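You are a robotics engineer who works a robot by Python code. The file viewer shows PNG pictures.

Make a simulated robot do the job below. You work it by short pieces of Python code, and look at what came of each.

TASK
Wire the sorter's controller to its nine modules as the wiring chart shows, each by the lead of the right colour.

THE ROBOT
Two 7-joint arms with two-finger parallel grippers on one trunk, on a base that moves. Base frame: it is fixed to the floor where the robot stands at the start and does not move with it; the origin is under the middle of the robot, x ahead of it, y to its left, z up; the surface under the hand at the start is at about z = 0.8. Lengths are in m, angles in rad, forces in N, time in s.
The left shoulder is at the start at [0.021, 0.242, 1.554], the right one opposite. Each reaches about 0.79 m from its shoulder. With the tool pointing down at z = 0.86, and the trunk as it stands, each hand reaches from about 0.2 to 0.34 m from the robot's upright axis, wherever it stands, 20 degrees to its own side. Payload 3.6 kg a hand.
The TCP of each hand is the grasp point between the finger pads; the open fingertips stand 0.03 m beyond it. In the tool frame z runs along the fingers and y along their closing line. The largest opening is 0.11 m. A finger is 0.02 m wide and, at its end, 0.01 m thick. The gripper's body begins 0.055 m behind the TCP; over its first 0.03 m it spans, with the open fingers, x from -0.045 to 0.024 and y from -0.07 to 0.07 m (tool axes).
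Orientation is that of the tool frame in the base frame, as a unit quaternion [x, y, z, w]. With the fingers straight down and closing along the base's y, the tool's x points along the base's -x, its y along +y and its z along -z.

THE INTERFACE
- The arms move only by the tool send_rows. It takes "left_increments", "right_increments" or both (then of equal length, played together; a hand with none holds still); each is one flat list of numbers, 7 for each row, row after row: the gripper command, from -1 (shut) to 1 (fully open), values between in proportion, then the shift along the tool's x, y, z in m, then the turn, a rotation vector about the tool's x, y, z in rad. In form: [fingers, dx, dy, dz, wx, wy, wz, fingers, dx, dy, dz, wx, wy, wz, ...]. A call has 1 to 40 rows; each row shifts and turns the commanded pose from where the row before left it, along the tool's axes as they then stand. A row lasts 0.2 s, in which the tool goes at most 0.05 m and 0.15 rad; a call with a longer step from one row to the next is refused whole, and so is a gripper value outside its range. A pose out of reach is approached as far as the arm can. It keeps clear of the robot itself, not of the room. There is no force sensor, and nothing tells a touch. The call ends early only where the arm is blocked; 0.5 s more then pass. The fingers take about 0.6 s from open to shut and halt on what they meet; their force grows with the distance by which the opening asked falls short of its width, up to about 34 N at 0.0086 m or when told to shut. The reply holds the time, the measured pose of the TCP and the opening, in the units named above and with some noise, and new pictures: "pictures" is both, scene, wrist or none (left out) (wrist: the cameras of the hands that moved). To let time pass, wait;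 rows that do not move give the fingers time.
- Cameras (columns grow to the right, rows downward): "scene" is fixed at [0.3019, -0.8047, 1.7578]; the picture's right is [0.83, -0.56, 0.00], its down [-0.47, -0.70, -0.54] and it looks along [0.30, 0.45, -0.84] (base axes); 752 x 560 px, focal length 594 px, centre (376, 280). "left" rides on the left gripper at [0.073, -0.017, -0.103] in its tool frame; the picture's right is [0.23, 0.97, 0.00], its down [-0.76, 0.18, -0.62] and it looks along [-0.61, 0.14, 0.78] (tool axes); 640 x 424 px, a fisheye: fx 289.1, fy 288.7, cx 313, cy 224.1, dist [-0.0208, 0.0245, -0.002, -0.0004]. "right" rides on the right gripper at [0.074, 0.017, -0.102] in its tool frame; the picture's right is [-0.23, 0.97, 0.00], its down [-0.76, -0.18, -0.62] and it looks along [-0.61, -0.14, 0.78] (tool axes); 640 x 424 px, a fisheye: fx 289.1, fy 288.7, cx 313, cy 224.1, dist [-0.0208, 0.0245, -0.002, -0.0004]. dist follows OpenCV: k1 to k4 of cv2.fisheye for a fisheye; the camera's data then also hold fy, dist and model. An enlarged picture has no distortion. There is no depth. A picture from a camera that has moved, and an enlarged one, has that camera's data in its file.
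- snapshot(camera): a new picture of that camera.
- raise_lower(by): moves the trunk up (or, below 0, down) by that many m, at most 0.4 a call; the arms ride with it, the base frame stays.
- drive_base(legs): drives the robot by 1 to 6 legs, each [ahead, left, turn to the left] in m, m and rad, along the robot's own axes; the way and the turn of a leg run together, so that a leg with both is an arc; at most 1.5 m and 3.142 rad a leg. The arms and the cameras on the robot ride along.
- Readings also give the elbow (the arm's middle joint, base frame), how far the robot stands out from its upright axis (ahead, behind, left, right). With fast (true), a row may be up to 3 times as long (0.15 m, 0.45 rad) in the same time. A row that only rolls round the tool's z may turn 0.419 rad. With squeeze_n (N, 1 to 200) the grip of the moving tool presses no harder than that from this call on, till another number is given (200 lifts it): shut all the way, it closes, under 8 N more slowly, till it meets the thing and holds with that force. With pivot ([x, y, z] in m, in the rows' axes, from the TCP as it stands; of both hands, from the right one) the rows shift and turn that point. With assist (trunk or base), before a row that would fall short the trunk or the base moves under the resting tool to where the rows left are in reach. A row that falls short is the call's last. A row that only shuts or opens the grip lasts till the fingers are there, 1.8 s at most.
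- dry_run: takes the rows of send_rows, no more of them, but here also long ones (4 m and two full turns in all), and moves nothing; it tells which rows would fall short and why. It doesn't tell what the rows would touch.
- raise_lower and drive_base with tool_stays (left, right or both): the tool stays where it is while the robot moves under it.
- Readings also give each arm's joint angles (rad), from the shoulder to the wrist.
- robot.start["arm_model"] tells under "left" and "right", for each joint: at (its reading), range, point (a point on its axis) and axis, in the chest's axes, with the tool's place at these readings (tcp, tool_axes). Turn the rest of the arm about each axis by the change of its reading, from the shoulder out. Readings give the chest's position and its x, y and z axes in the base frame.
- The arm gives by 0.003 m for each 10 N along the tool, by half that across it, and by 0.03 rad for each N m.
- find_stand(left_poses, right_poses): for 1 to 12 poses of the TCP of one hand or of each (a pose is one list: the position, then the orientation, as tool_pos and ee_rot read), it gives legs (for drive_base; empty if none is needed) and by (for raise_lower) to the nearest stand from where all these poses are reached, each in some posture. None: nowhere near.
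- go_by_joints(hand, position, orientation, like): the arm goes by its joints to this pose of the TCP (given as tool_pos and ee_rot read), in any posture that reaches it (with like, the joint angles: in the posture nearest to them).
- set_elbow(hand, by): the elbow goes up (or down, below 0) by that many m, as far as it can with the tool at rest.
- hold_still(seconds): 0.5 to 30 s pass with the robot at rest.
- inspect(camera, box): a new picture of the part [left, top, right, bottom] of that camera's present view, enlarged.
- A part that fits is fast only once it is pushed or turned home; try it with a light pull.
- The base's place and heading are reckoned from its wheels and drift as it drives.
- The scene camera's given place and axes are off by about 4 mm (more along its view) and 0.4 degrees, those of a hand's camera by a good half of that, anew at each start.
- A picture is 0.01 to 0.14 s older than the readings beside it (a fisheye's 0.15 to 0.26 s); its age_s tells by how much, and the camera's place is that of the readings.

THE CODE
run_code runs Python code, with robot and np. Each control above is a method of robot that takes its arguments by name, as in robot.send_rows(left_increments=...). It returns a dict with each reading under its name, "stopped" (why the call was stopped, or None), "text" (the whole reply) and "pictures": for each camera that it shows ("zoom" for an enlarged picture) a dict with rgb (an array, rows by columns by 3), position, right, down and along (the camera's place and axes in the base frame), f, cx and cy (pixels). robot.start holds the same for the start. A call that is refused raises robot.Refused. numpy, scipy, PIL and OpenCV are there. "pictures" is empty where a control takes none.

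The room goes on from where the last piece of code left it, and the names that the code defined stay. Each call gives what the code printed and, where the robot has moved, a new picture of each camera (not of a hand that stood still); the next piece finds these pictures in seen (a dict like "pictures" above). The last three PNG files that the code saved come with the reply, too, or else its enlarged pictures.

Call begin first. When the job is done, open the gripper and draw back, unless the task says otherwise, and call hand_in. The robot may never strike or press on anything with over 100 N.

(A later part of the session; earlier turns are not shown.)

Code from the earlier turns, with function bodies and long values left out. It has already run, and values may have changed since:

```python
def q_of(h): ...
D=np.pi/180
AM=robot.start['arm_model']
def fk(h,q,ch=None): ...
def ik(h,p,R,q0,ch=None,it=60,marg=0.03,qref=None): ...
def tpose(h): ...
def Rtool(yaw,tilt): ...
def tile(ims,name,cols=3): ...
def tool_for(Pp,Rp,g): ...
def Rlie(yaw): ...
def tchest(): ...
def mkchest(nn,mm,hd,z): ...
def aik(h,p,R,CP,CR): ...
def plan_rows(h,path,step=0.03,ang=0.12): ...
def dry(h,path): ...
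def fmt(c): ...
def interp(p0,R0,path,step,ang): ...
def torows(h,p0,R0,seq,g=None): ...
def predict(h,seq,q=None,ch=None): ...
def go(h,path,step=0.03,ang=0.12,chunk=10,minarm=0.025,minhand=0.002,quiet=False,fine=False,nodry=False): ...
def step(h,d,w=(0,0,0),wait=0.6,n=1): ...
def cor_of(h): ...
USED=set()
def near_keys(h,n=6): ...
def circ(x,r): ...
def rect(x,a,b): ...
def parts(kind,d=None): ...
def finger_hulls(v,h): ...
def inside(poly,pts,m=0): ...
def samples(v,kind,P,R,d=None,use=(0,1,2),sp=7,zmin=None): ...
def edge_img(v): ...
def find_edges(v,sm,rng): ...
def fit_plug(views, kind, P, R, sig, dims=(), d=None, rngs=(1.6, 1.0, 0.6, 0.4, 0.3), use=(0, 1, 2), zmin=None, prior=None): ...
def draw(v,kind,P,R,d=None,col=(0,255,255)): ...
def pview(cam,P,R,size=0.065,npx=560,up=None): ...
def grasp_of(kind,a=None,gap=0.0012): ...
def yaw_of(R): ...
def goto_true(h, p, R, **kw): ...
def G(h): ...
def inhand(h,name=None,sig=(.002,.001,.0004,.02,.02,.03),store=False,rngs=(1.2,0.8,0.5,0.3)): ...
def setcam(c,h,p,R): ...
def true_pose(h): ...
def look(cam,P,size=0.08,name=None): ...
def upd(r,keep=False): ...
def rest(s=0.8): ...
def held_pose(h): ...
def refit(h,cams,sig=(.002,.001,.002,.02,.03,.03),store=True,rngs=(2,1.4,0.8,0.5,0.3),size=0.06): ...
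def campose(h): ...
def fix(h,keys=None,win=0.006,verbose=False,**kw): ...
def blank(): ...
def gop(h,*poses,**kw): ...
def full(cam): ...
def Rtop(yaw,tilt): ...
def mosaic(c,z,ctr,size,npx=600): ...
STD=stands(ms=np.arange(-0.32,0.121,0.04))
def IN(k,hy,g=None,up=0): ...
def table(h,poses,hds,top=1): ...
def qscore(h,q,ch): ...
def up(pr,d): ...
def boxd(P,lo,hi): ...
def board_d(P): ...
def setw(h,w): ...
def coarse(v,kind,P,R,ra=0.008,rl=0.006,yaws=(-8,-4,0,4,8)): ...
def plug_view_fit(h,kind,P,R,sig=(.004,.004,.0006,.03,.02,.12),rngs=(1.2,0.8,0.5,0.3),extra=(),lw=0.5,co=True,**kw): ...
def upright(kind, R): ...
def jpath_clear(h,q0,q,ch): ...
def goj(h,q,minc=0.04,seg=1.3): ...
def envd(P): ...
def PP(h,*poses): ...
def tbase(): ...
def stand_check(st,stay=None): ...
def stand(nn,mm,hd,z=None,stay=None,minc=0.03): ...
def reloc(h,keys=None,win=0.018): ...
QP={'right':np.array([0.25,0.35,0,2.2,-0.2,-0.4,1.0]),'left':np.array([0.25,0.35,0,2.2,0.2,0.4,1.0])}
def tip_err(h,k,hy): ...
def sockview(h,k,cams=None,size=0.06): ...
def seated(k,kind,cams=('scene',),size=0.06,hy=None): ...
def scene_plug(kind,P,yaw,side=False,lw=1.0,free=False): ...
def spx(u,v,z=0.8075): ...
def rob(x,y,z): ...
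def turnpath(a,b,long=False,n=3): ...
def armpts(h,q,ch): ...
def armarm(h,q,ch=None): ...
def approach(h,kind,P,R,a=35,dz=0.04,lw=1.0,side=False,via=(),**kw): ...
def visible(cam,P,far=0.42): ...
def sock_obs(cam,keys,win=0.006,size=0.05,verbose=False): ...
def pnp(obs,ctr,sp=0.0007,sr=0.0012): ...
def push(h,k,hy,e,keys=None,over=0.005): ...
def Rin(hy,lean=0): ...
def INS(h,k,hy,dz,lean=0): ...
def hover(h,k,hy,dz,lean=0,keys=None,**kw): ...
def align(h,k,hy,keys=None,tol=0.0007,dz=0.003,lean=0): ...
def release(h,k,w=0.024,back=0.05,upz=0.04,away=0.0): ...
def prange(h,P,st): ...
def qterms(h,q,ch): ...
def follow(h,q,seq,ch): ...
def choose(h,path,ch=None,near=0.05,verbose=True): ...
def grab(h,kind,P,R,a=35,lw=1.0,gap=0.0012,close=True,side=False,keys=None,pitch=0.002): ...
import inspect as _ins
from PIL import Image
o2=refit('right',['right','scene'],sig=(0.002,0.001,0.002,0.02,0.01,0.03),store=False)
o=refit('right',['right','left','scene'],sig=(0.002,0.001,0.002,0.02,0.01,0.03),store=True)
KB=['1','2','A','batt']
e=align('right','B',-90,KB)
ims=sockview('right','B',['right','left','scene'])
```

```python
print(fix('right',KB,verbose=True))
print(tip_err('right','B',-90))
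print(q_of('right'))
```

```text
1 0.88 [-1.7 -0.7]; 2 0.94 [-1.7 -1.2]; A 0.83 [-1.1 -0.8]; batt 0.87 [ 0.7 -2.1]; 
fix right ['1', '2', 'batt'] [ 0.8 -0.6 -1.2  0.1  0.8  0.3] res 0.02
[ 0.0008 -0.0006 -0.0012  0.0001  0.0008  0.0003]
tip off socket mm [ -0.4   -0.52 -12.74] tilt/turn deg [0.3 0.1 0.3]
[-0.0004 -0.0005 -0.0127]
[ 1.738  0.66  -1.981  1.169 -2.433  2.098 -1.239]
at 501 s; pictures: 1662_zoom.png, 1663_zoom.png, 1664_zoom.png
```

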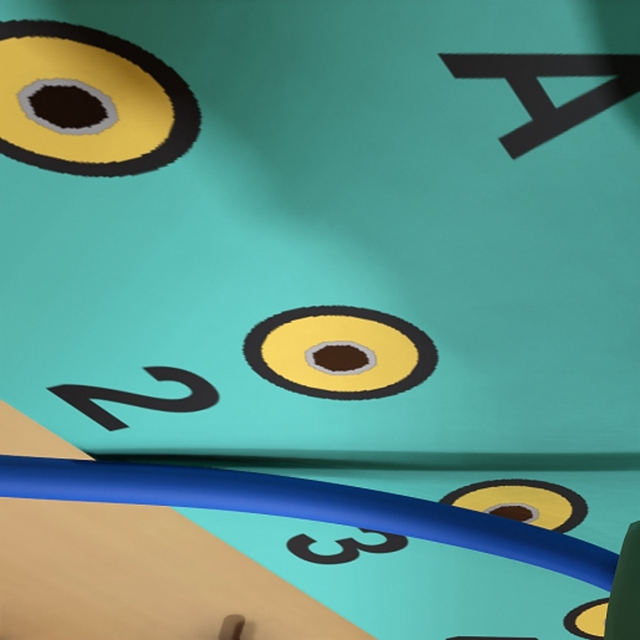

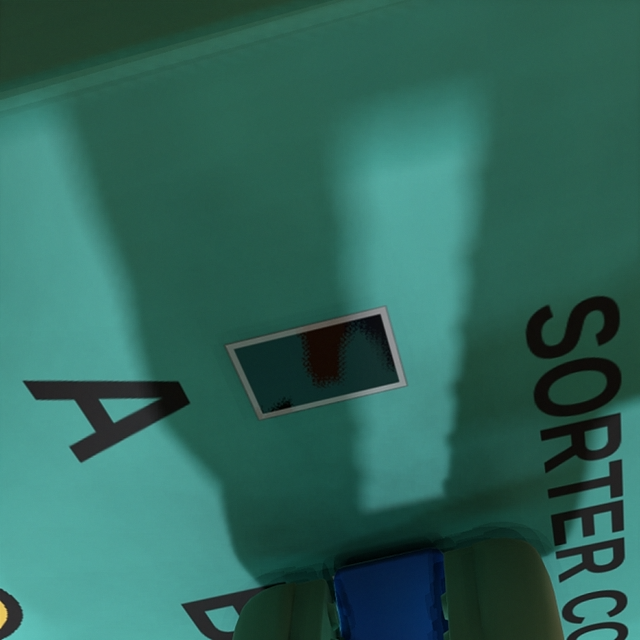

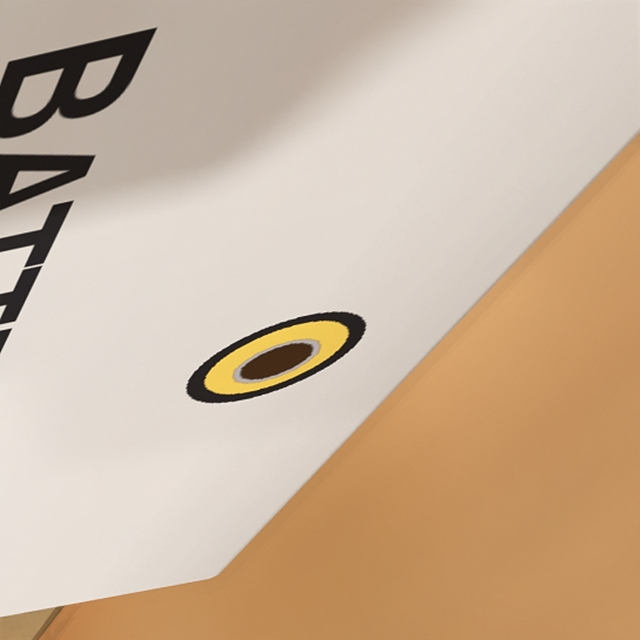

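```python
release('right','B')
rest()
print(USED, tpose('right')[0])
r=robot.inspect(camera='scene',box=[280,130,500,350]); 
Image.fromarray(r['pictures']['zoom']['rgb']).save('a.png')
```

```text
width 0.0236 [ 0.8111 -0.0307  0.9505]
{'belt', 'B', 'C'} [ 0.8111 -0.0307  0.9506]
at 507 s; pictures: scene, right, a.png
```

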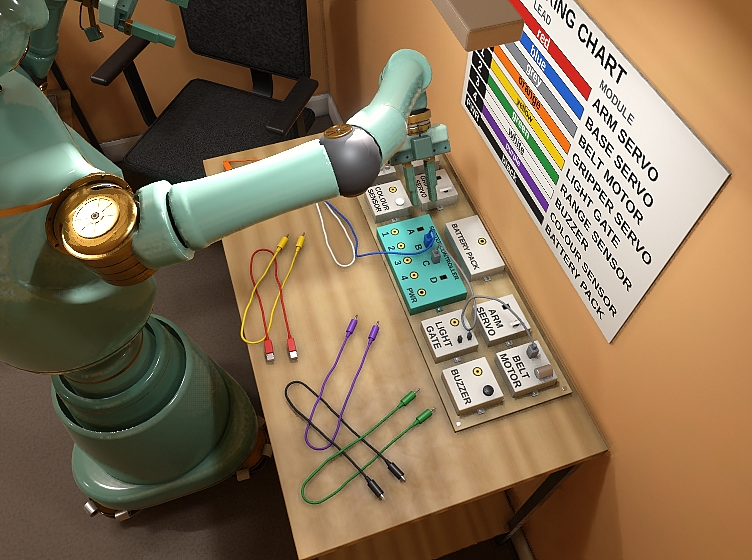

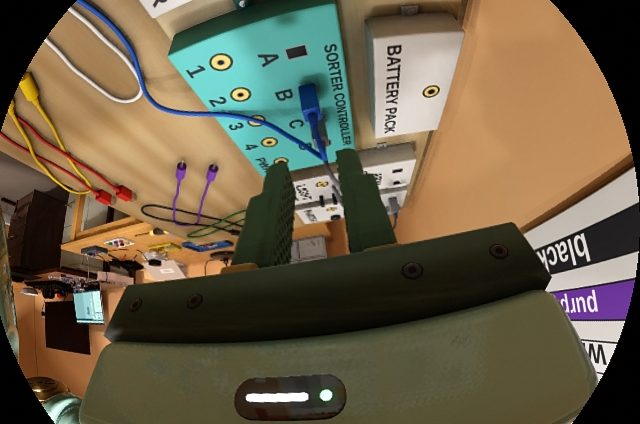

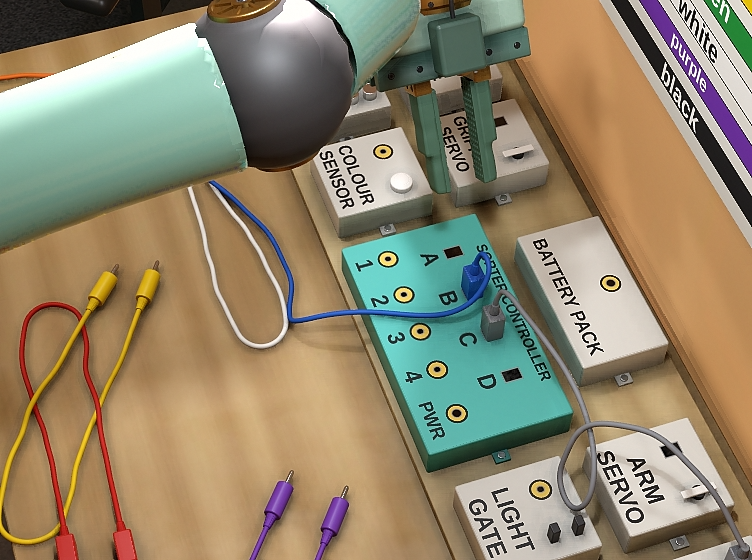

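```python
import types
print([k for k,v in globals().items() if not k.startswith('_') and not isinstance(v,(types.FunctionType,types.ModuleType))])
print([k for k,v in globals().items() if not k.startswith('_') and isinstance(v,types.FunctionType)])
print(q_of('left'),q_of('right'),tbase())
for h in ['left','right']:
    print(h,[ (np.round(j['range'],2)) for j in robot.start['arm_model'][h]['joints']] if 'joints' in robot.start['arm_model'][h] else robot.start['arm_model'][h].keys())
```

```text
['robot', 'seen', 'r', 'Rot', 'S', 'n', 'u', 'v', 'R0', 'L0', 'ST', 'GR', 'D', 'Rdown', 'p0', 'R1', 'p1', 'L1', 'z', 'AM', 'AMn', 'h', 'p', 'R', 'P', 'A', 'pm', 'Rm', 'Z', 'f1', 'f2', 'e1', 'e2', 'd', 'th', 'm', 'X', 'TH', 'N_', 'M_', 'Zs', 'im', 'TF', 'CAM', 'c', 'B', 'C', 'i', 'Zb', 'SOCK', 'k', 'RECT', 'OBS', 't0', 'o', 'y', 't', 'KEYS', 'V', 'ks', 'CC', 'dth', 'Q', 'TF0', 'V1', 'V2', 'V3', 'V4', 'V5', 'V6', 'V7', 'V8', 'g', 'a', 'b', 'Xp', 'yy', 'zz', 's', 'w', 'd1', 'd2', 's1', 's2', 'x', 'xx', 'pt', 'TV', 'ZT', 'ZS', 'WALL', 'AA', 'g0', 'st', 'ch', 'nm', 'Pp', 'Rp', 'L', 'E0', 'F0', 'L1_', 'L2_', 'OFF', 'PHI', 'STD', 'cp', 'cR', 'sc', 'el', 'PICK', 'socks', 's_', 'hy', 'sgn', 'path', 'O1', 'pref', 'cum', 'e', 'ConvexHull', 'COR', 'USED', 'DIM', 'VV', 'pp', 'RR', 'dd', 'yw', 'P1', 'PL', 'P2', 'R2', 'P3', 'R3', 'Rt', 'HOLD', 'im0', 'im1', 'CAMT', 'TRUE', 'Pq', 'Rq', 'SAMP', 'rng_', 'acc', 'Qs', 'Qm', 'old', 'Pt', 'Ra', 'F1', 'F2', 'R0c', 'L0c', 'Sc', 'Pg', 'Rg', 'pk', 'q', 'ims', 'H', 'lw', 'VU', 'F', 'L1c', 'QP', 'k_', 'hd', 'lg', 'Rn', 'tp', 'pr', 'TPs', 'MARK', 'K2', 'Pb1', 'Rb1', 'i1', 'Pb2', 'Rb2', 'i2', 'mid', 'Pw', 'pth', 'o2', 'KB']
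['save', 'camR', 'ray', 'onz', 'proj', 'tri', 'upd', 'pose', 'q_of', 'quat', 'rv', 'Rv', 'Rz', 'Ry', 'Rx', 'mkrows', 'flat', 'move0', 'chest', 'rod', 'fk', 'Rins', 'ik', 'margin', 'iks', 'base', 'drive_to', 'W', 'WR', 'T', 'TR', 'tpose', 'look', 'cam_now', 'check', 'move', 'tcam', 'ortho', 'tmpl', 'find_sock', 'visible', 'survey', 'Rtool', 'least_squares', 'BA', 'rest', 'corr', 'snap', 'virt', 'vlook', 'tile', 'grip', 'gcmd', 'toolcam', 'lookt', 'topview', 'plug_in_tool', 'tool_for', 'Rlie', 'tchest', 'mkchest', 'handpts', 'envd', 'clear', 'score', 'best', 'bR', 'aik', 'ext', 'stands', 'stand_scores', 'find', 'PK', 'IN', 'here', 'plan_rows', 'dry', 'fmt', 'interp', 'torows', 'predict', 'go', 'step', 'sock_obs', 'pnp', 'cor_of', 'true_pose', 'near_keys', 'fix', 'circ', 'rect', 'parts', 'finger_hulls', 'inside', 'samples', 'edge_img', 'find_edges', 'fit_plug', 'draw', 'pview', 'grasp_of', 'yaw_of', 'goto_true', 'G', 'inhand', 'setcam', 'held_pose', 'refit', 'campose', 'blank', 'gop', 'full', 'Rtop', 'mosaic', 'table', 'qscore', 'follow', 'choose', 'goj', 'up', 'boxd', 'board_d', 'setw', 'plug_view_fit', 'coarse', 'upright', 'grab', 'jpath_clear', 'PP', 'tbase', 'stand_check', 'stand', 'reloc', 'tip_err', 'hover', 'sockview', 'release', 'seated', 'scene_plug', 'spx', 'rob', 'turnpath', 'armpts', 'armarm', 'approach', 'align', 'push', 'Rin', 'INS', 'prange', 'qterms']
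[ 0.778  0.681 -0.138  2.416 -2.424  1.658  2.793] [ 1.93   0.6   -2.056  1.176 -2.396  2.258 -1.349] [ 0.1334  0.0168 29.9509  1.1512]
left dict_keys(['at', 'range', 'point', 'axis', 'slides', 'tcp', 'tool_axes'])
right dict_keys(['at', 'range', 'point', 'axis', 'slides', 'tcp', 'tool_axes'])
at 507 s; pictures: none, as the robot has not moved
```

```python
print(QP); print(AM['left']['range'] if 'left' in AM else AM.keys()); print(np.round(robot.start['arm_model']['right']['range'],2))
Pr1,Rr1,i1=scene_plug('rect',np.array([0.51,-0.20,0.8075]),-93,lw=0.6)
Pr2,Rr2,i2=scene_plug('rect',np.array([0.47,-0.19,0.8075]),-93,lw=0.6)
print(Pr1,yaw_of(Rr1),Pr2,yaw_of(Rr2))
tile([i1,i2],'a.png',cols=2)
g=grasp_of('rect',35)
import time
t=time.time()
for h in ['left','right']:
    print(h)
    table(h,[tool_for(Pr1,Rr1,g),tool_for(Pr1+[0,-0.2,0.04],Rr1,g),IN('A',-90,g)],[-60,-45,-30,-15,0,30])
print(time.time()-t)
```

```text
{'right': array([ 0.25,  0.35,  0.  ,  2.2 , -0.2 , -0.4 ,  1.  ]), 'left': array([0.25, 0.35, 0.  , 2.2 , 0.2 , 0.4 , 1.  ])}
[[-1.15192, 2.96706], [-0.40143, 2.56563], [-2.56563, 2.56563], [0.03491, 2.51327], [-2.86234, 2.86234], [-2.86234, 2.86234], [-3.00197, 3.00197]]
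[[-1.15  2.97]
 [-0.4   2.57]
 [-2.57  2.57]
 [ 0.03  2.51]
 [-2.86  2.86]
 [-2.86  2.86]
 [-3.    3.  ]]
plug [ 0.5108 -0.2065  0.8075] yaw -93.7 pitch -1.0 roll -0.8 res 0.051
plug [ 0.4713 -0.1972  0.8075] yaw -95.0 pitch -0.8 roll -0.9 res 0.042
[ 0.5108 -0.2065  0.8075] -93.7386004418614 [ 0.4713 -0.1972  0.8075] -94.95692228768236
left
Traceback (most recent call last):
  File "code113", line 11, in <module>
    table(h,[tool_for(Pr1,Rr1,g),tool_for(Pr1+[0,-0.2,0.04],Rr1,g),IN('A',-90,g)],[-60,-45,-30,-15,0,30])
    ~~~~~^^^^^^^^^^^^^^^^^^^^^^^^^^^^^^^^^^^^^^^^^^^^^^^^^^^^^^^^^^^^^^^^^^^^^^^^^^^^^^^^^^^^^^^^^^^^^^^^
  File "code50", line 16, in table
    i=np.where(L[:,2]==hd)[0]; i=i[s[i,b].argmax()]; o.append(('+-'[b],np.round(L[i],2).tolist(),round(float(s[i,b]),2)))
                                   ~~~~~~~~~~~~~^^
ValueError: attempt to get argmax of an empty sequence
at 507 s; pictures: a.png
```

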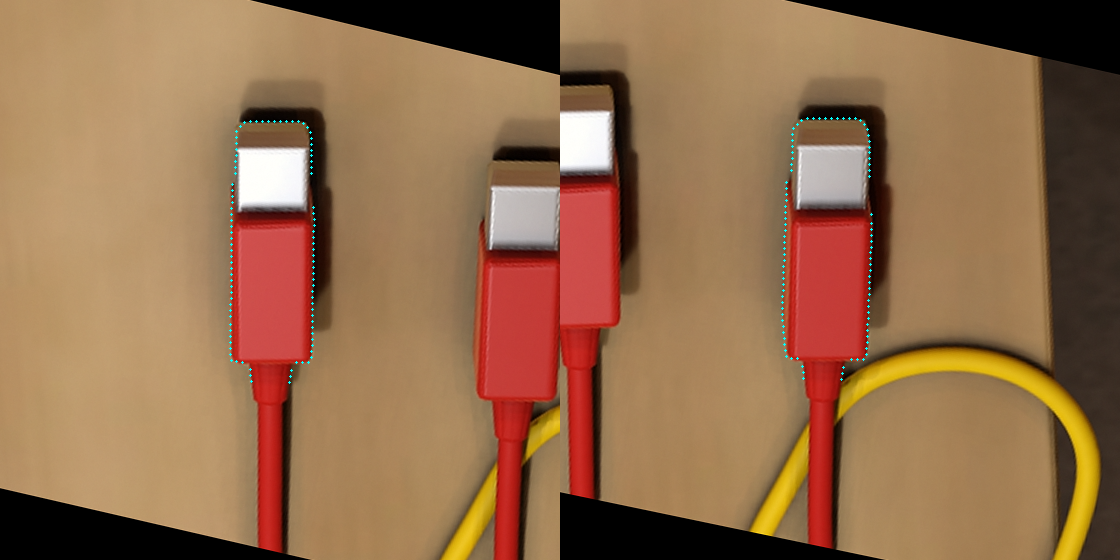

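```python
print(type(STD), np.unique(np.array(STD[0] if isinstance(STD,tuple) else STD)[:,2]) if not isinstance(STD,dict) else STD.keys())
hds=[-60,-40,-30,-20,0,20]
for nm,(Px,Rx_) in [('far',(Pr1,Rr1)),('near',(Pr2,Rr2))]:
  for h in ['left']:
    print(nm,h)
    try: table(h,[tool_for(Px,Rx_,g),tool_for(Px+[0.02,-0.2,0.04],Rx_,g),IN('A',-90,g)],hds)
    except Exception as e: print('ERR',e)
```

```text
<class 'tuple'> [-45. -30. -15.   0.  15.  30.  45.]
far left
ERR attempt to get argmax of an empty sequence
near left
ERR attempt to get argmax of an empty sequence
at 507 s; pictures: none, as the robot has not moved
```

```python
hds=[-45,-30,-15,0,15]
for nm,(Px,Rx_) in [('far',(Pr1,Rr1)),('near',(Pr2,Rr2))]:
  for h in ['left']:
    print(nm,h)
    table(h,[tool_for(Px,Rx_,g),tool_for(Px+[0.02,-0.2,0.04],Rx_,g),IN('A',-90,g)],hds)
    print(' pick only')
    table(h,[tool_for(Px,Rx_,g),tool_for(Px+[0.02,-0.2,0.04],Rx_,g)],hds)
print('A only'); table('left',[IN('A',-90,g)],hds)
```

```text
far left
   left [('+', [0.13, -0.32, -45.0, 1.06], -9.0), ('-', [0.13, -0.32, -45.0, 1.06], -9.0)]
   left [('+', [0.14, -0.32, -30.0, 1.06], -9.0), ('-', [0.14, -0.32, -30.0, 1.06], -9.0)]
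   left [('+', [0.16, -0.32, -15.0, 1.06], -9.0), ('-', [0.16, -0.32, -15.0, 1.06], -9.0)]
   left [('+', [0.21, -0.32, 0.0, 1.06], -9.0), ('-', [0.21, -0.32, 0.0, 1.06], -9.0)]
   left [('+', [0.16, -0.32, 15.0, 1.06], -9.0), ('-', [0.16, -0.32, 15.0, 1.06], -9.0)]
 pick only
   left [('+', [0.13, -0.32, -45.0, 1.06], -2.59), ('-', [0.13, -0.32, -45.0, 1.06], -2.59)]
   left [('+', [0.14, -0.32, -30.0, 1.06], -9.0), ('-', [0.14, -0.32, -30.0, 1.06], -9.0)]
   left [('+', [0.16, -0.32, -15.0, 1.06], -9.0), ('-', [0.16, -0.32, -15.0, 1.06], -9.0)]
   left [('+', [0.21, -0.32, 0.0, 1.06], -9.0), ('-', [0.21, -0.32, 0.0, 1.06], -9.0)]
   left [('+', [0.16, -0.32, 15.0, 1.06], -9.0), ('-', [0.16, -0.32, 15.0, 1.06], -9.0)]
near left
   left [('+', [0.13, -0.32, -45.0, 1.06], -9.0), ('-', [0.13, -0.32, -45.0, 1.06], -9.0)]
   left [('+', [0.14, -0.32, -30.0, 1.06], -9.0), ('-', [0.14, -0.32, -30.0, 1.06], -9.0)]
   left [('+', [0.16, -0.32, -15.0, 1.06], -9.0), ('-', [0.16, -0.32, -15.0, 1.06], -9.0)]
   left [('+', [0.21, -0.32, 0.0, 1.06], -9.0), ('-', [0.21, -0.32, 0.0, 1.06], -9.0)]
   left [('+', [0.16, -0.32, 15.0, 1.06], -9.0), ('-', [0.16, -0.32, 15.0, 1.06], -9.0)]
 pick only
   left [('+', [0.13, -0.32, -45.0, 1.06], -2.58), ('-', [0.13, -0.32, -45.0, 1.06], -2.58)]
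   left [('+', [0.14, -0.32, -30.0, 1.06], -9.0), ('-', [0.14, -0.32, -30.0, 1.06], -9.0)]
   left [('+', [0.16, -0.32, -15.0, 1.06], -9.0), ('-', [0.16, -0.32, -15.0, 1.06], -9.0)]
   left [('+', [0.21, -0.32, 0.0, 1.06], -9.0), ('-', [0.21, -0.32, 0.0, 1.06], -9.0)]
   left [('+', [0.16, -0.32, 15.0, 1.06], -9.0), ('-', [0.16, -0.32, 15.0, 1.06], -9.0)]
A only
   left [('+', [0.13, -0.32, -45.0, 1.06], -9.0), ('-', [0.13, -0.32, -45.0, 1.06], -9.0)]
   left [('+', [0.14, -0.32, -30.0, 1.06], -9.0), ('-', [0.14, -0.32, -30.0, 1.06], -9.0)]
   left [('+', [0.16, -0.32, -15.0, 1.06], -9.0), ('-', [0.16, -0.32, -15.0, 1.06], -9.0)]
   left [('+', [0.21, -0.32, 0.0, 1.06], -9.0), ('-', [0.21, -0.32, 0.0, 1.06], -9.0)]
   left [('+', [0.16, -0.32, 15.0, 1.06], -9.0), ('-', [0.16, -0.32, 15.0, 1.06], -9.0)]
at 507 s; pictures: none, as the robot has not moved
```

```python
g=grasp_of('rect',35*D)
for nm,(Px,Rx_) in [('far',(Pr1,Rr1)),('near',(Pr2,Rr2))]:
  for h in ['left']:
    print(nm,h)
    table(h,[tool_for(Px,Rx_,g),tool_for(Px+[0.02,-0.2,0.04],Rx_,g),IN('A',-90,g)],hds)
    print(' pick only')
    table(h,[tool_for(Px,Rx_,g),tool_for(Px+[0.02,-0.2,0.04],Rx_,g)],hds)
print('A only'); table('left',[IN('A',-90,g)],hds)
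```

```text
far left
   left [('+', [0.13, -0.16, -45.0, 1.3], 1.34), ('-', [0.13, -0.16, -45.0, 1.3], 1.27)]
   left [('+', [0.1, -0.08, -30.0, 1.2], 1.47), ('-', [0.14, 0.04, -30.0, 1.12], 1.16)]
   left [('+', [0.15, -0.12, -15.0, 1.2], 1.44), ('-', [0.16, -0.04, -15.0, 1.12], 1.07)]
   left [('+', [0.21, -0.16, 0.0, 1.2], 1.38), ('-', [0.21, -0.12, 0.0, 1.12], 0.91)]
   left [('+', [0.16, -0.32, 15.0, 1.06], -9.0), ('-', [0.16, -0.32, 15.0, 1.06], -9.0)]
 pick only
   left [('+', [0.13, -0.32, -45.0, 1.3], 1.48), ('-', [0.13, -0.32, -45.0, 1.3], 1.48)]
   left [('+', [0.14, -0.32, -30.0, 1.3], 1.48), ('-', [0.14, -0.32, -30.0, 1.3], 1.48)]
   left [('+', [0.16, -0.32, -15.0, 1.3], 1.48), ('-', [0.16, -0.32, -15.0, 1.3], 1.48)]
   left [('+', [0.21, -0.32, 0.0, 1.3], 1.48), ('-', [0.21, -0.32, 0.0, 1.3], 1.48)]
   left [('+', [0.16, -0.32, 15.0, 1.12], 1.48), ('-', [0.16, -0.32, 15.0, 1.3], 1.48)]
near left
   left [('+', [0.05, -0.04, -45.0, 1.2], 1.25), ('-', [0.13, 0.08, -45.0, 1.2], 1.21)]
   left [('+', [0.1, -0.04, -30.0, 1.2], 1.27), ('-', [0.14, 0.08, -30.0, 1.12], 1.21)]
   left [('+', [0.15, -0.08, -15.0, 1.2], 1.27), ('-', [0.15, -0.0, -15.0, 1.12], 1.07)]
   left [('+', [0.21, -0.12, 0.0, 1.2], 1.27), ('-', [0.21, -0.2, 0.0, 1.2], 0.97)]
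   left [('+', [0.16, -0.32, 15.0, 1.06], -9.0), ('-', [0.16, -0.32, 15.0, 1.06], -9.0)]
 pick only
   left [('+', [0.1, -0.32, -45.0, 1.3], 1.47), ('-', [0.1, -0.32, -45.0, 1.3], 1.47)]
   left [('+', [0.14, -0.32, -30.0, 1.3], 1.47), ('-', [0.14, -0.32, -30.0, 1.3], 1.47)]
   left [('+', [0.16, -0.32, -15.0, 1.3], 1.47), ('-', [0.16, -0.32, -15.0, 1.3], 1.47)]
   left [('+', [0.21, -0.32, 0.0, 1.3], 1.47), ('-', [0.21, -0.32, 0.0, 1.3], 1.47)]
   left [('+', [0.16, -0.32, 15.0, 1.2], 1.47), ('-', [0.16, -0.32, 15.0, 1.3], 1.47)]
A only
   left [('+', [0.13, -0.28, -45.0, 1.06], 1.97), ('-', [0.13, -0.28, -45.0, 1.06], 1.97)]
   left [('+', [0.14, -0.16, -30.0, 1.2], 1.97), ('-', [0.14, -0.16, -30.0, 1.2], 1.97)]
   left [('+', [0.16, -0.24, -15.0, 1.12], 1.97), ('-', [0.16, -0.12, -15.0, 1.12], 1.97)]
   left [('+', [0.21, -0.32, 0.0, 1.06], 1.97), ('-', [0.21, -0.16, 0.0, 1.12], 1.97)]
   left [('+', [0.16, -0.32, 15.0, 1.06], -9.0), ('-', [0.16, -0.32, 15.0, 1.06], -9.0)]
at 507 s; pictures: none, as the robot has not moved
```

```python
p,R=tpose('right')
go('right',[(p+[-0.05,0,0.08],R),(np.array([0.62,0.0,1.10]),Rtool(30,0) if False else R)],step=0.04)
print(fmt(jpath_clear('right',q_of('right'),QP['right'],tchest())))
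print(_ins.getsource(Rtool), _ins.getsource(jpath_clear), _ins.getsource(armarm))
qs=[q_of('right')+(QP['right']-q_of('right'))*t for t in np.linspace(0,1,8)]
for q in qs: print(np.round(fk('right',q,tchest())[0],2), armarm('right',q))
```

```text
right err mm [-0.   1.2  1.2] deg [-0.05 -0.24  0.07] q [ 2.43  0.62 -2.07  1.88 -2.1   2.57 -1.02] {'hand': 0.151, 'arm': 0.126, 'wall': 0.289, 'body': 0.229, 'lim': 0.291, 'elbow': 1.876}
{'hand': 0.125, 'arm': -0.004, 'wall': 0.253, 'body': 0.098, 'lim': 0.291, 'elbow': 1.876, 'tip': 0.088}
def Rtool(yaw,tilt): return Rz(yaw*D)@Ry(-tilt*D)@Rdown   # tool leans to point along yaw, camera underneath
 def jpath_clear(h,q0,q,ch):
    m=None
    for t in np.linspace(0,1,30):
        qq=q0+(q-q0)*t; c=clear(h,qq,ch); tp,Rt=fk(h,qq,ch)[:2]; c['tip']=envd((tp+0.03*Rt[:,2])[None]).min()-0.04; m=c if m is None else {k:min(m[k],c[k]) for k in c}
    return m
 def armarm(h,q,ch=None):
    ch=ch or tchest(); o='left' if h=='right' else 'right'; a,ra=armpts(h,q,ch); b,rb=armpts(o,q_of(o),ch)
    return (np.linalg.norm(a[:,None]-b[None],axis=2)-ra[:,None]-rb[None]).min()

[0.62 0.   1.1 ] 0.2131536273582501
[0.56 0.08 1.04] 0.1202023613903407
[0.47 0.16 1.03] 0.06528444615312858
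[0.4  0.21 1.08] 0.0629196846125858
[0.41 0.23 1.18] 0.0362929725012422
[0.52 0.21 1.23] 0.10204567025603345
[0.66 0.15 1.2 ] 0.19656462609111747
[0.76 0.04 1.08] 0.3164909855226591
at 509 s; pictures: scene, right
```

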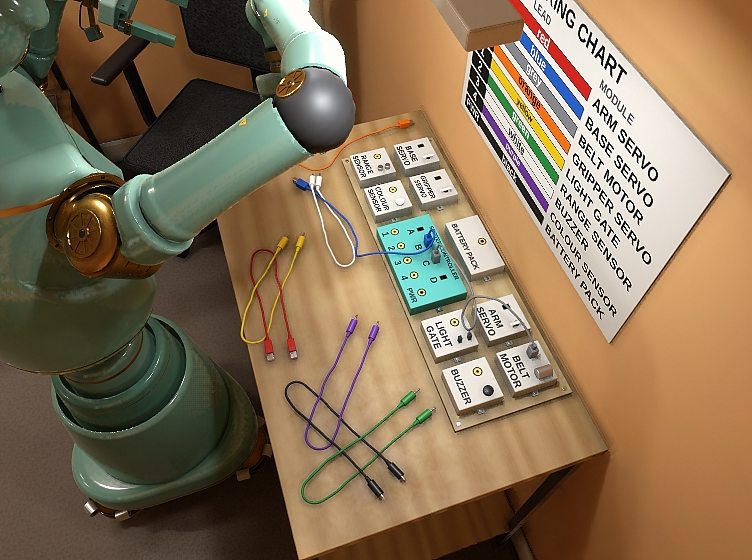

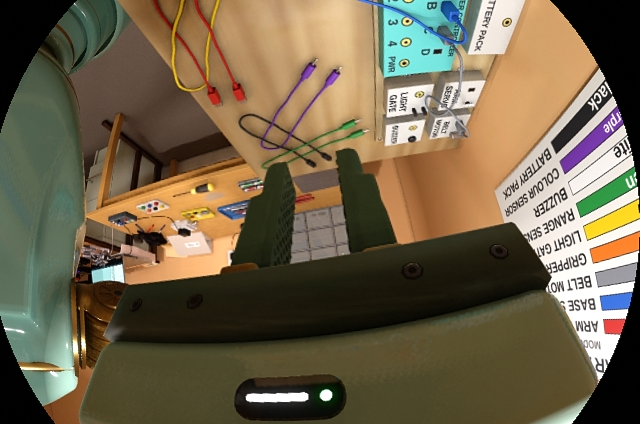

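```python
pth=[tool_for(np.array([0.68,0.05,1.0]),Rlie(95),g),tool_for(np.array([0.62,-0.10,1.0]),Rlie(50),g)]
print(predict('right',interp(*tpose('right'),pth,.04,.15))); print(dry('right',pth))
```

```text
(False, array([ 1.4401,  2.1975, -1.4989,  2.4833, -1.3177,  0.4466, -0.5175]), {'hand': 0.147, 'arm': 0.147, 'wall': 0.212, 'body': 0.238, 'lim': 0.03, 'elbow': 1.907})
right hand would fall short: row 16, 17 (row 16: joint 4 at its end (1 is at the shoulder); short by 0.027 m and 0.122 rad; the last pose is in reach with the trunk moved by 0.15 m; with assist the robot looks for a place from which the rows are in reach)
at 509 s; pictures: scene
```

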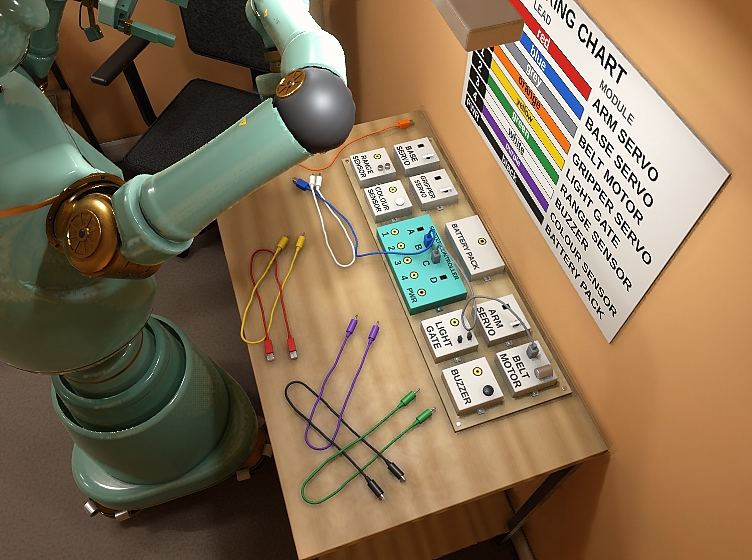

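```python
go('right',pth[:1],step=0.04)
print(fmt(jpath_clear('right',q_of('right'),QP['right'],tchest())))
qs=[q_of('right')+(QP['right']-q_of('right'))*t for t in np.linspace(0,1,8)]
for q in qs: print(np.round(fk('right',q,tchest())[0],2), round(armarm('right',q),2))
```

```text
right err mm [-0.5 -0.3 -1.5] deg [-0.32  0.08  0.07] q [ 1.57  1.46 -1.43  2.04 -1.19  0.9  -1.08] {'hand': 0.174, 'arm': 0.228, 'wall': 0.213, 'body': 0.277, 'lim': 0.476, 'elbow': 2.037}
{'hand': 0.125, 'arm': -0.004, 'wall': 0.213, 'body': 0.136, 'lim': 0.313, 'elbow': 2.037, 'tip': 0.091}
[0.68 0.02 1.02] 0.3
[0.65 0.09 1.05] 0.21
[0.63 0.14 1.09] 0.15
[0.62 0.17 1.13] 0.12
[0.63 0.18 1.16] 0.14
[0.67 0.15 1.17] 0.19
[0.72 0.1  1.15] 0.25
[0.76 0.04 1.08] 0.32
at 512 s; pictures: scene, right
```

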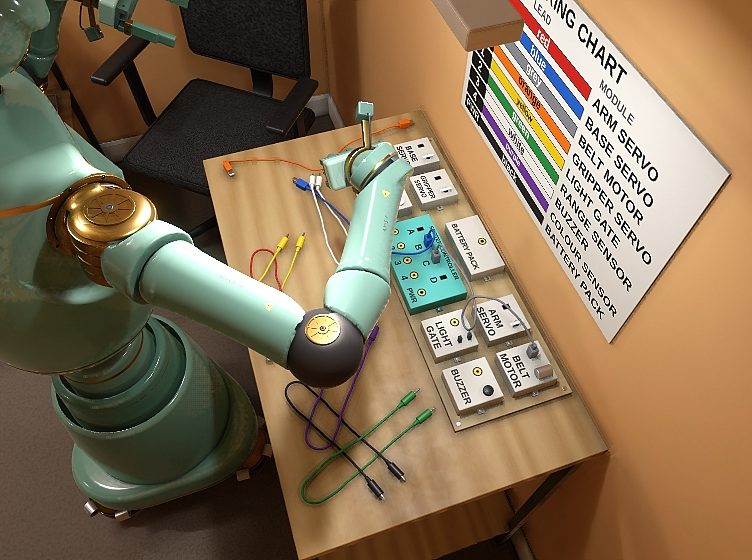

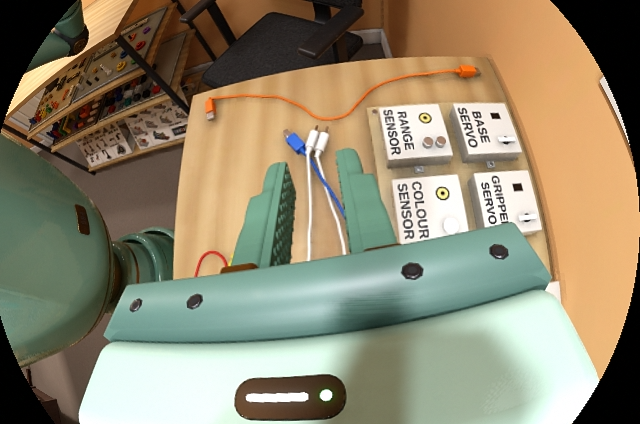

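```python
st=(0.135,-0.10,-30,1.2)
print(stand_check(st))
ch=mkchest(*st)
for h in ['left','right']:
    t,R,P,A=fk(h,q_of(h),ch); print(h,np.round(t,2),np.round(P[3],2),np.round(R[:,2],2))
path=[up(tool_for(Pr2,Rlie(yaw_of(Rr2)),g),0.12),tool_for(Pr2,Rlie(yaw_of(Rr2)),g),tool_for(Pr2+[0.02,-0.2,0.04],Rlie(-93),g)]
mid=tool_for(np.array([0.62,-0.22,0.98]),Rlie(-90),g); end=IN('A',-90,g,up=0.1)
for long in (False,True):
    print('long',long); choose('left',path+[mid]+turnpath(mid,end,long,4)+[IN('A',-90,g)],ch)
```

```text
{'left': (True, {'hand': 0.197, 'arm': 0.137, 'wall': 0.34, 'body': 0.207, 'lim': 0.097, 'elbow': 2.416, 'tip': 0.219}), 'right': (True, {'hand': 0.191, 'arm': 0.261, 'wall': 0.25, 'body': 0.277, 'lim': 0.476, 'elbow': 2.037, 'tip': 0.147})}
left [ 0.59 -0.18  1.18] [0.56 0.16 1.02] [ 0.17 -0.9  -0.4 ]
right [ 0.39 -0.57  1.09] [-0.03 -0.64  1.19] [ 0.69  0.45 -0.56]
long False
long True
at 512 s; pictures: none, as the robot has not moved
```

```python
def plan_all(h,path,st,near=0.0):
    ch=mkchest(*st); p,R=path[0]; Q,sc,el=aik(h,np.array(p,float),R,ch[0][None],ch[1][None]); out=[]; seq=[(np.array(p,float),R)]+interp(np.array(p,float),R,path[1:],0.06,0.25)
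    for i in np.where(sc[0]>0.3)[0]:
        s,q=follow(h,Q[0,i],seq,ch); out.append((s[0],s,Q[0,i],q))
    out.sort(key=lambda x:-x[0]); return out
for st in [(0.135,-0.10,-30,1.2),(0.10,-0.05,-30,1.2),(0.13,-0.04,-30,1.22)]:
  pk=tool_for(Pr2,Rlie(yaw_of(Rr2)),g)
  path=[up(pk,0.04),pk,tool_for(Pr2+[0.03,-0.2,0.03],Rlie(-93),g)]
  mid=tool_for(np.array([0.70,-0.22,0.96]),Rlie(-90),g); end=IN('A',-90,g,up=0.1)
  for long in (False,True):
    o=plan_all('left',path+[mid]+turnpath(mid,end,long,4)+[IN('A',-90,g)],st)
    print(st,long,len(o))
    for b in (1,-1):
        for x in [x for x in o if x[2][5]*b>0][:1]: print('   ',x[1],np.round(x[2],2),np.round(x[3],2))
```

```text
(0.135, -0.1, -30, 1.2) False 24
    (0.5, 'lim', 0.17) [ 0.32  1.04 -0.95  2.31 -2.53  0.6  -0.23] [ 0.82  0.95 -0.67  1.18 -1.91  1.43  1.59]
    (0.09, 'lim', 0.24) [ 0.53  1.1  -1.19  2.31  0.75 -0.5  -2.88] [ 1.8   0.97 -2.4   1.18 -0.58  0.84  1.35]
(0.135, -0.1, -30, 1.2) True 24
    (0.09, 'lim', 0.17) [ 1.48  1.01 -2.28  2.31  2.59  0.44  1.34] [ 1.36  1.08 -1.61  1.18  2.46 -1.04 -0.99]
    (0.09, 'lim', 0.28) [-0.21  0.33 -0.13  2.31  1.37 -1.43  2.74] [ 0.67  0.57  0.08  1.18  1.69 -1.98 -0.59]
(0.1, -0.05, -30, 1.2) False 24
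    (0.96, 'lim', 0.1) [ 0.64  0.94 -1.16  2.16 -2.47  0.6  -0.17] [ 1.12  0.81 -1.    0.9  -1.76  1.35  1.55]
    (0.09, 'lim', 0.24) [ 0.83  0.97 -1.38  2.16  0.84 -0.5  -2.84] [ 1.72  0.75 -2.41  0.9  -0.44  0.95  1.28]
(0.1, -0.05, -30, 1.2) True 24
    (0.11, 'lim', 0.34) [ 1.66  0.78 -2.4   2.16  2.45  0.44  1.72] [ 1.3   0.86 -1.42  0.91  2.4  -1.19 -0.94]
    (0.24, 'body', 0.17) [-0.02  0.11 -0.12  2.16  1.35 -1.64  2.76] [ 0.91  0.33  0.32  0.91  1.3  -2.05 -0.73]
(0.13, -0.04, -30, 1.22) False 23
    (0.66, 'lim', 0.1) [ 0.5   0.84 -1.1   2.14 -2.61  0.66 -0.17] [ 0.92  0.79 -0.78  1.05 -1.95  1.36  1.64]
    (0.09, 'lim', 0.24) [ 0.66  0.88 -1.29  2.14  0.74 -0.57 -2.81] [ 1.7   0.78 -2.39  1.05 -0.45  0.8   1.36]
(0.13, -0.04, -30, 1.22) True 23
    (0.23, 'lim', 0.34) [ 1.57  0.69 -2.4   2.14  2.41  0.57  1.69] [ 1.23  0.9  -1.43  1.05  2.31 -1.07 -0.9 ]
    (0.26, 'lim', 0.34) [-0.06  0.23 -0.28  2.14  1.22 -1.39  2.75] [ 0.77  0.33  0.23  1.05  1.38 -2.   -0.67]
at 512 s; pictures: none, as the robot has not moved
```

```python
st=(0.10,-0.05,-30,1.2)
stand(*st)
print(near_keys('left',8))
a=robot.snapshot(camera='left')['pictures']['left']['rgb']; Image.fromarray(a).save('w.png')
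```

```text
{'left': (True, {'hand': 0.21, 'arm': 0.143, 'wall': 0.375, 'body': 0.207, 'lim': 0.097, 'elbow': 2.416, 'tip': 0.231}), 'right': (True, {'hand': 0.193, 'arm': 0.262, 'wall': 0.254, 'body': 0.277, 'lim': 0.476, 'elbow': 2.037, 'tip': 0.149})}
stand [  0.1    -0.053 -29.751   1.199] {'left': ([0.76, 0.65, -0.15, 2.36, -2.44, 1.67, 2.75], {'hand': 0.213, 'arm': 0.148, 'wall': 0.361, 'body': 0.215, 'lim': 0.155, 'elbow': 2.358}), 'right': ([1.09, 1.38, -0.93, 1.97, -1.32, 1.01, -1.06], {'hand': 0.271, 'arm': 0.303, 'wall': 0.657, 'body': 0.275, 'lim': 0.539, 'elbow': 1.974})}
[]
at 517 s; pictures: scene, right, left, w.png
```

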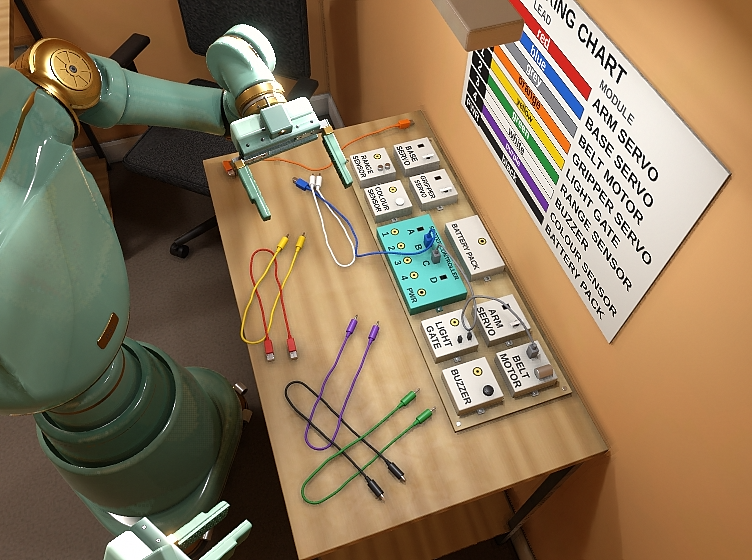

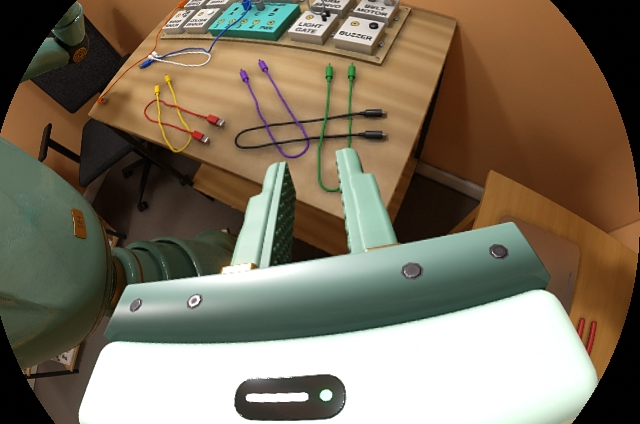

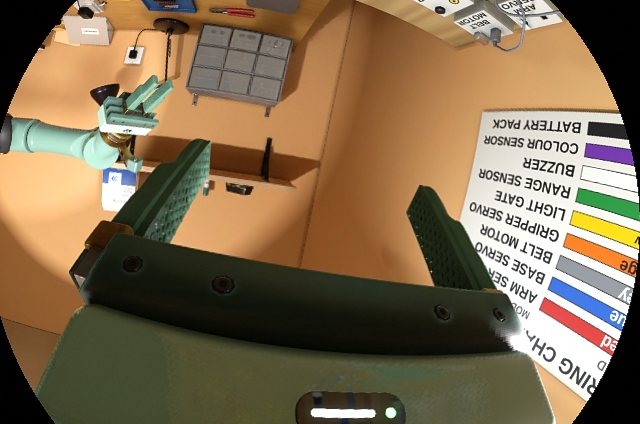

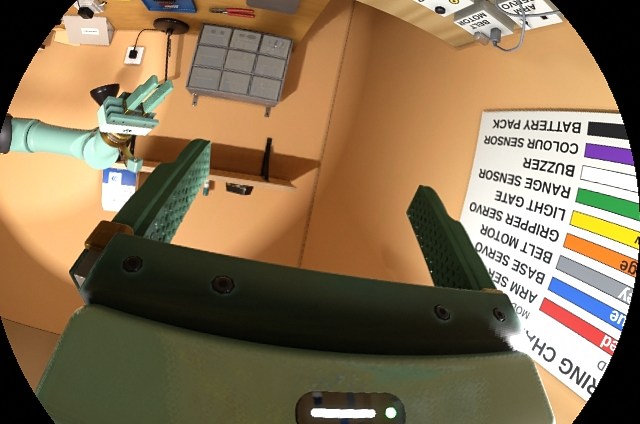

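```python
setw('left',0.034)
pk=tool_for(Pr2,Rlie(yaw_of(Rr2)),g)
q,ok=ik('left',pk[0]+[0.04,0,0.10],pk[1],np.array([0.64,0.94,-1.16,2.16,-2.47,0.6,-0.17]),tchest()); print(ok,np.round(q,2))
print(fmt(jpath_clear('left',q_of('left'),q,tchest())))
goj('left',q)
rest(); print(near_keys('left',8))
reloc('left')
```

```text
True [ 0.82  1.01 -1.14  2.21 -2.26  0.69 -0.23]
{'hand': 0.123, 'arm': 0.148, 'wall': 0.362, 'body': 0.199, 'lim': 0.153, 'elbow': 2.209, 'tip': 0.069}
left by joints [ 0.8   1.   -1.11  2.21 -2.26  0.71 -0.26] off 0.03 {'hand': 0.123, 'arm': 0.148, 'wall': 0.362, 'body': 0.199, 'lim': 0.153, 'elbow': 2.209, 'tip': 0.069}
[]

reloc: too few sockets
at 524 s; pictures: scene, left
```

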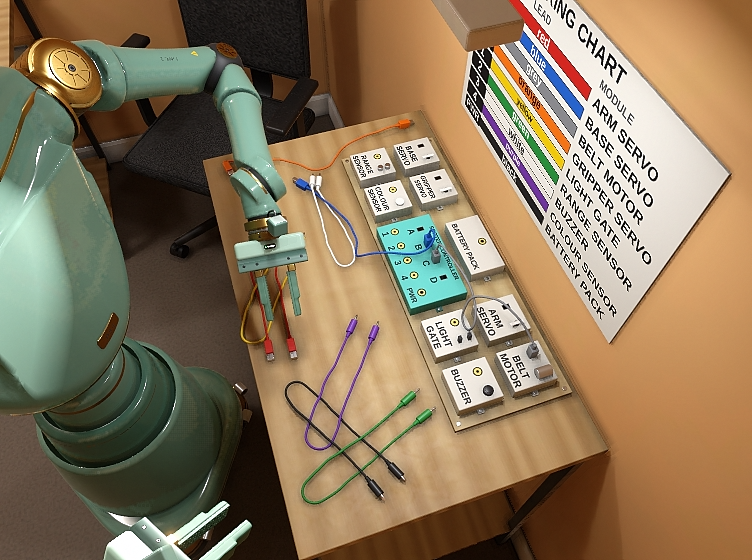

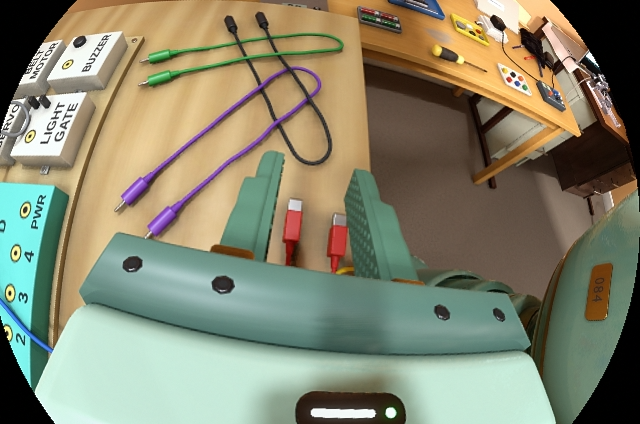

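```python
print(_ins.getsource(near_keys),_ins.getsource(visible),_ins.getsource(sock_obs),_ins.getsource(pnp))
reloc('left',['buz','light','PWR','4','3'])
blank()
```

```text
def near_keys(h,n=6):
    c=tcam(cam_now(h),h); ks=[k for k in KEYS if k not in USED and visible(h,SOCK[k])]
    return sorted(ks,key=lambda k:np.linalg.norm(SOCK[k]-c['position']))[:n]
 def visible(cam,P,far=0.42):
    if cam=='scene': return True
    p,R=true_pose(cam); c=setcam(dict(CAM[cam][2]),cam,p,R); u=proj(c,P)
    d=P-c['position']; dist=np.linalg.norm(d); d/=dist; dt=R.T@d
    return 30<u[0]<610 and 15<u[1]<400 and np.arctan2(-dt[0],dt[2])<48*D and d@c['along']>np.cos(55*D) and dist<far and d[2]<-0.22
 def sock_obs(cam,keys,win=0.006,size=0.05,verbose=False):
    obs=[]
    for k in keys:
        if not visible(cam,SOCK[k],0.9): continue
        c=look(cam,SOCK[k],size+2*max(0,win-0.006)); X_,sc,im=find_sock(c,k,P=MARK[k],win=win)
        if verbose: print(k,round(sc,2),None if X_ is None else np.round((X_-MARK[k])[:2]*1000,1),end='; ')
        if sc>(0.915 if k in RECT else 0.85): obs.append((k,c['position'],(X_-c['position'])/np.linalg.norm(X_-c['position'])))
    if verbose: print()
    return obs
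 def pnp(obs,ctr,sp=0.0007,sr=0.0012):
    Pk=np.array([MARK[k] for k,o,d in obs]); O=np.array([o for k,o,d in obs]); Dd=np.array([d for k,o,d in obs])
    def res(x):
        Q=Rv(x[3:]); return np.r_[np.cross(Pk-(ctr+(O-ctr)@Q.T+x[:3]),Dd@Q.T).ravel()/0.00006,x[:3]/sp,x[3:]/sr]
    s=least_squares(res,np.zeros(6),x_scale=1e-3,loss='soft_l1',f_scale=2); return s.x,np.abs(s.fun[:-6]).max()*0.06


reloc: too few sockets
at 524 s; pictures: none, as the robot has not moved
```

```python
go('left',tool_for(np.array([0.62,-0.20,0.93]),Rlie(-60),g))
rest(); print(near_keys('left',8)); reloc('left')
Pq,Rq,ims=approach('left','rect',Pr2,Rr2,lw=0.6,via=[up(pk,0.09)])
tile(ims,'a.png',cols=1)
```

```text
Traceback (most recent call last):
  File "code127", line 1, in <module>
    go('left',tool_for(np.array([0.62,-0.20,0.93]),Rlie(-60),g))
    ~~^^^^^^^^^^^^^^^^^^^^^^^^^^^^^^^^^^^^^^^^^^^^^^^^^^^^^^^^^^
  File "code31", line 25, in go
    if not ok: raise RuntimeError('dry run: '+t)
               ^^^^^^^^^^^^^^^^^^^^^^^^^^^^^^^^^
RuntimeError: dry run: left hand would fall short: row 4, 5 (row 4: joint 5 at its end (1 is at the shoulder); short by 0.003 m and 0.017 rad; another posture of the arm reaches the last pose; with assist the robot looks for a place from which the rows are in reach)
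at 524 s; pictures: scene
```

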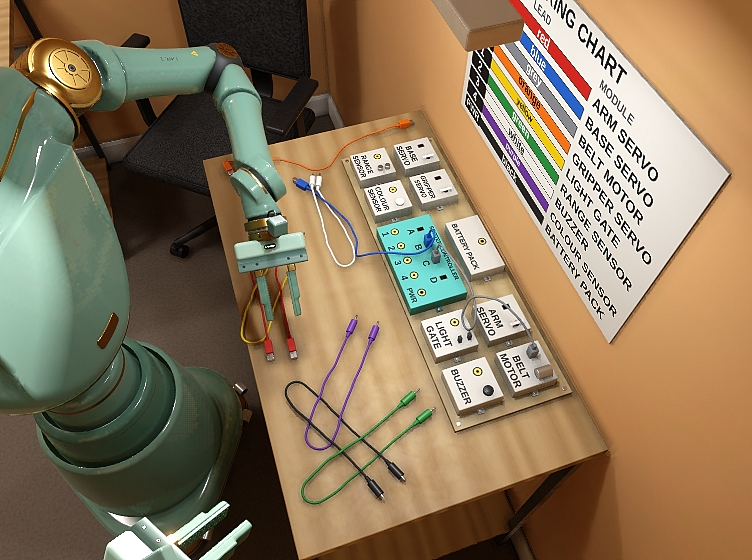

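```python
go('left',tool_for(np.array([0.68,-0.17,0.95]),Rlie(-93),g))
rest(); print(near_keys('left',8)); reloc('left')
Pq,Rq,ims=approach('left','rect',Pr2,Rr2,lw=0.6,via=[up(pk,0.09)])
tile(ims,'a.png',cols=1)
```

```text
left err mm [-0.2  0.1  0.8] deg [-0.15  0.01 -0.3 ] q [ 1.02  1.   -1.01  1.71 -1.55  0.9  -1.  ] {'hand': 0.128, 'arm': 0.192, 'wall': 0.218, 'body': 0.253, 'lim': 0.799, 'elbow': 1.714}
['4', 'PWR', 'D', 'light', 'arm', 'buz']
4 0.52 [-2.9  6.1]; PWR 0.97 [-2.7  6.3]; D 0.99 [-3.   6.5]; light 0.97 [-2.4  6.6]; arm 0.99 [-2.8  7.2]; buz 0.97 [-1.9  6.9]; 
reloc [ 2.6 -5.7  0.7  0.5 -0.8 -4.8] res 0.02
stand [  0.103  -0.056 -30.025   1.199]
left err mm [ 1.  -2.  -2.4] deg [ 0.06 -0.32  0.18] q [ 0.62  0.94 -1.16  2.19 -2.54  0.61 -0.12] {'hand': 0.063, 'arm': 0.125, 'wall': 0.4, 'body': 0.165, 'lim': 0.317, 'elbow': 2.189}
fix: no socket seen
plug [ 0.4723 -0.1971  0.8076] yaw -95.4 pitch -1.8 roll -0.6 res 0.036
at 530 s; pictures: scene, left, a.png
```

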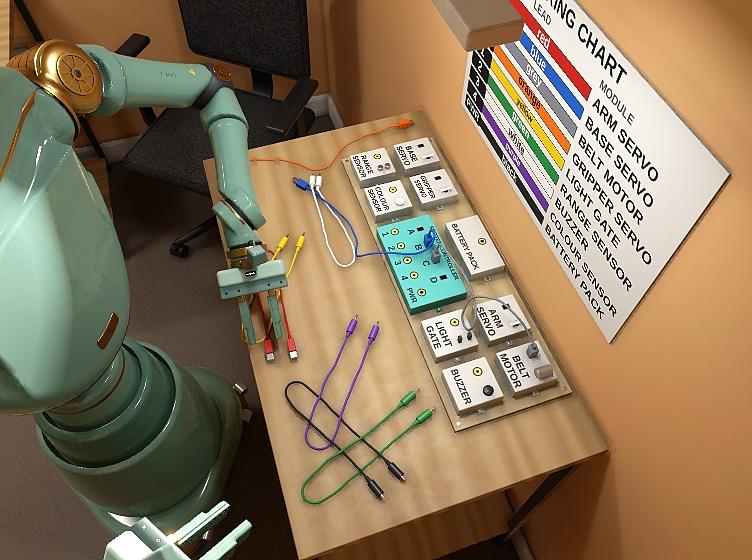

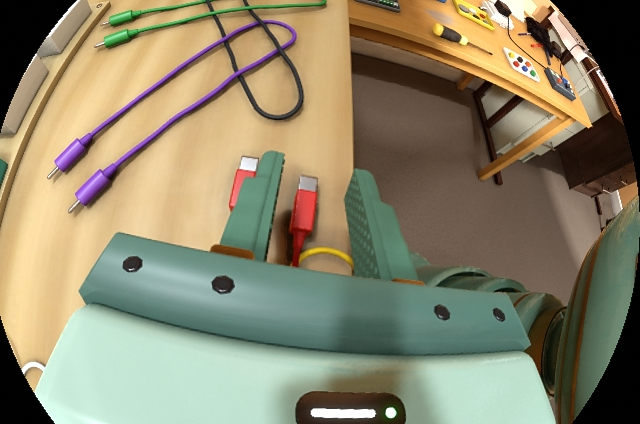

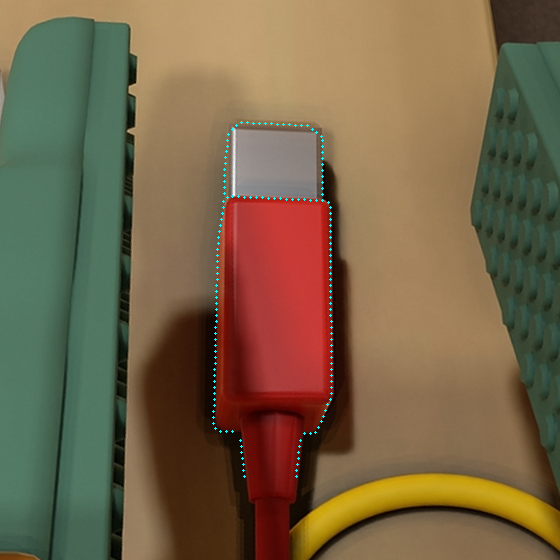

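```python
ims=grab('left','rect',Pq,Rq,lw=0.6)
tile(ims,'a.png',cols=2)
```

```text
fix: no socket seen
plug [ 0.472  -0.1972  0.8077] yaw -94.7 pitch -0.0 roll -0.1 res 0.035
left err mm [-0.9  0.5 -0.4] deg [ 0.26  0.   -0.44] q [ 0.58  0.91 -1.2   2.08 -2.5   0.51 -0.17] {'hand': 0.023, 'arm': 0.086, 'wall': 0.408, 'body': 0.169, 'lim': 0.359, 'elbow': 2.079}
fix: no socket seen
off target mm [0.3 0.9 0.8]
fix: no socket seen
plug [ 0.4709 -0.1977  0.8077] yaw -95.0 pitch -0.0 roll -0.0 res 0.023
width 0.012 in tool [0.0036 0.0002 0.0369] nominal [0.0032 0.     0.0378] axis [0.5742 0.0018 0.8187] nominal [0.5736 0.     0.8192]
at 536 s; pictures: scene, left, a.png
```

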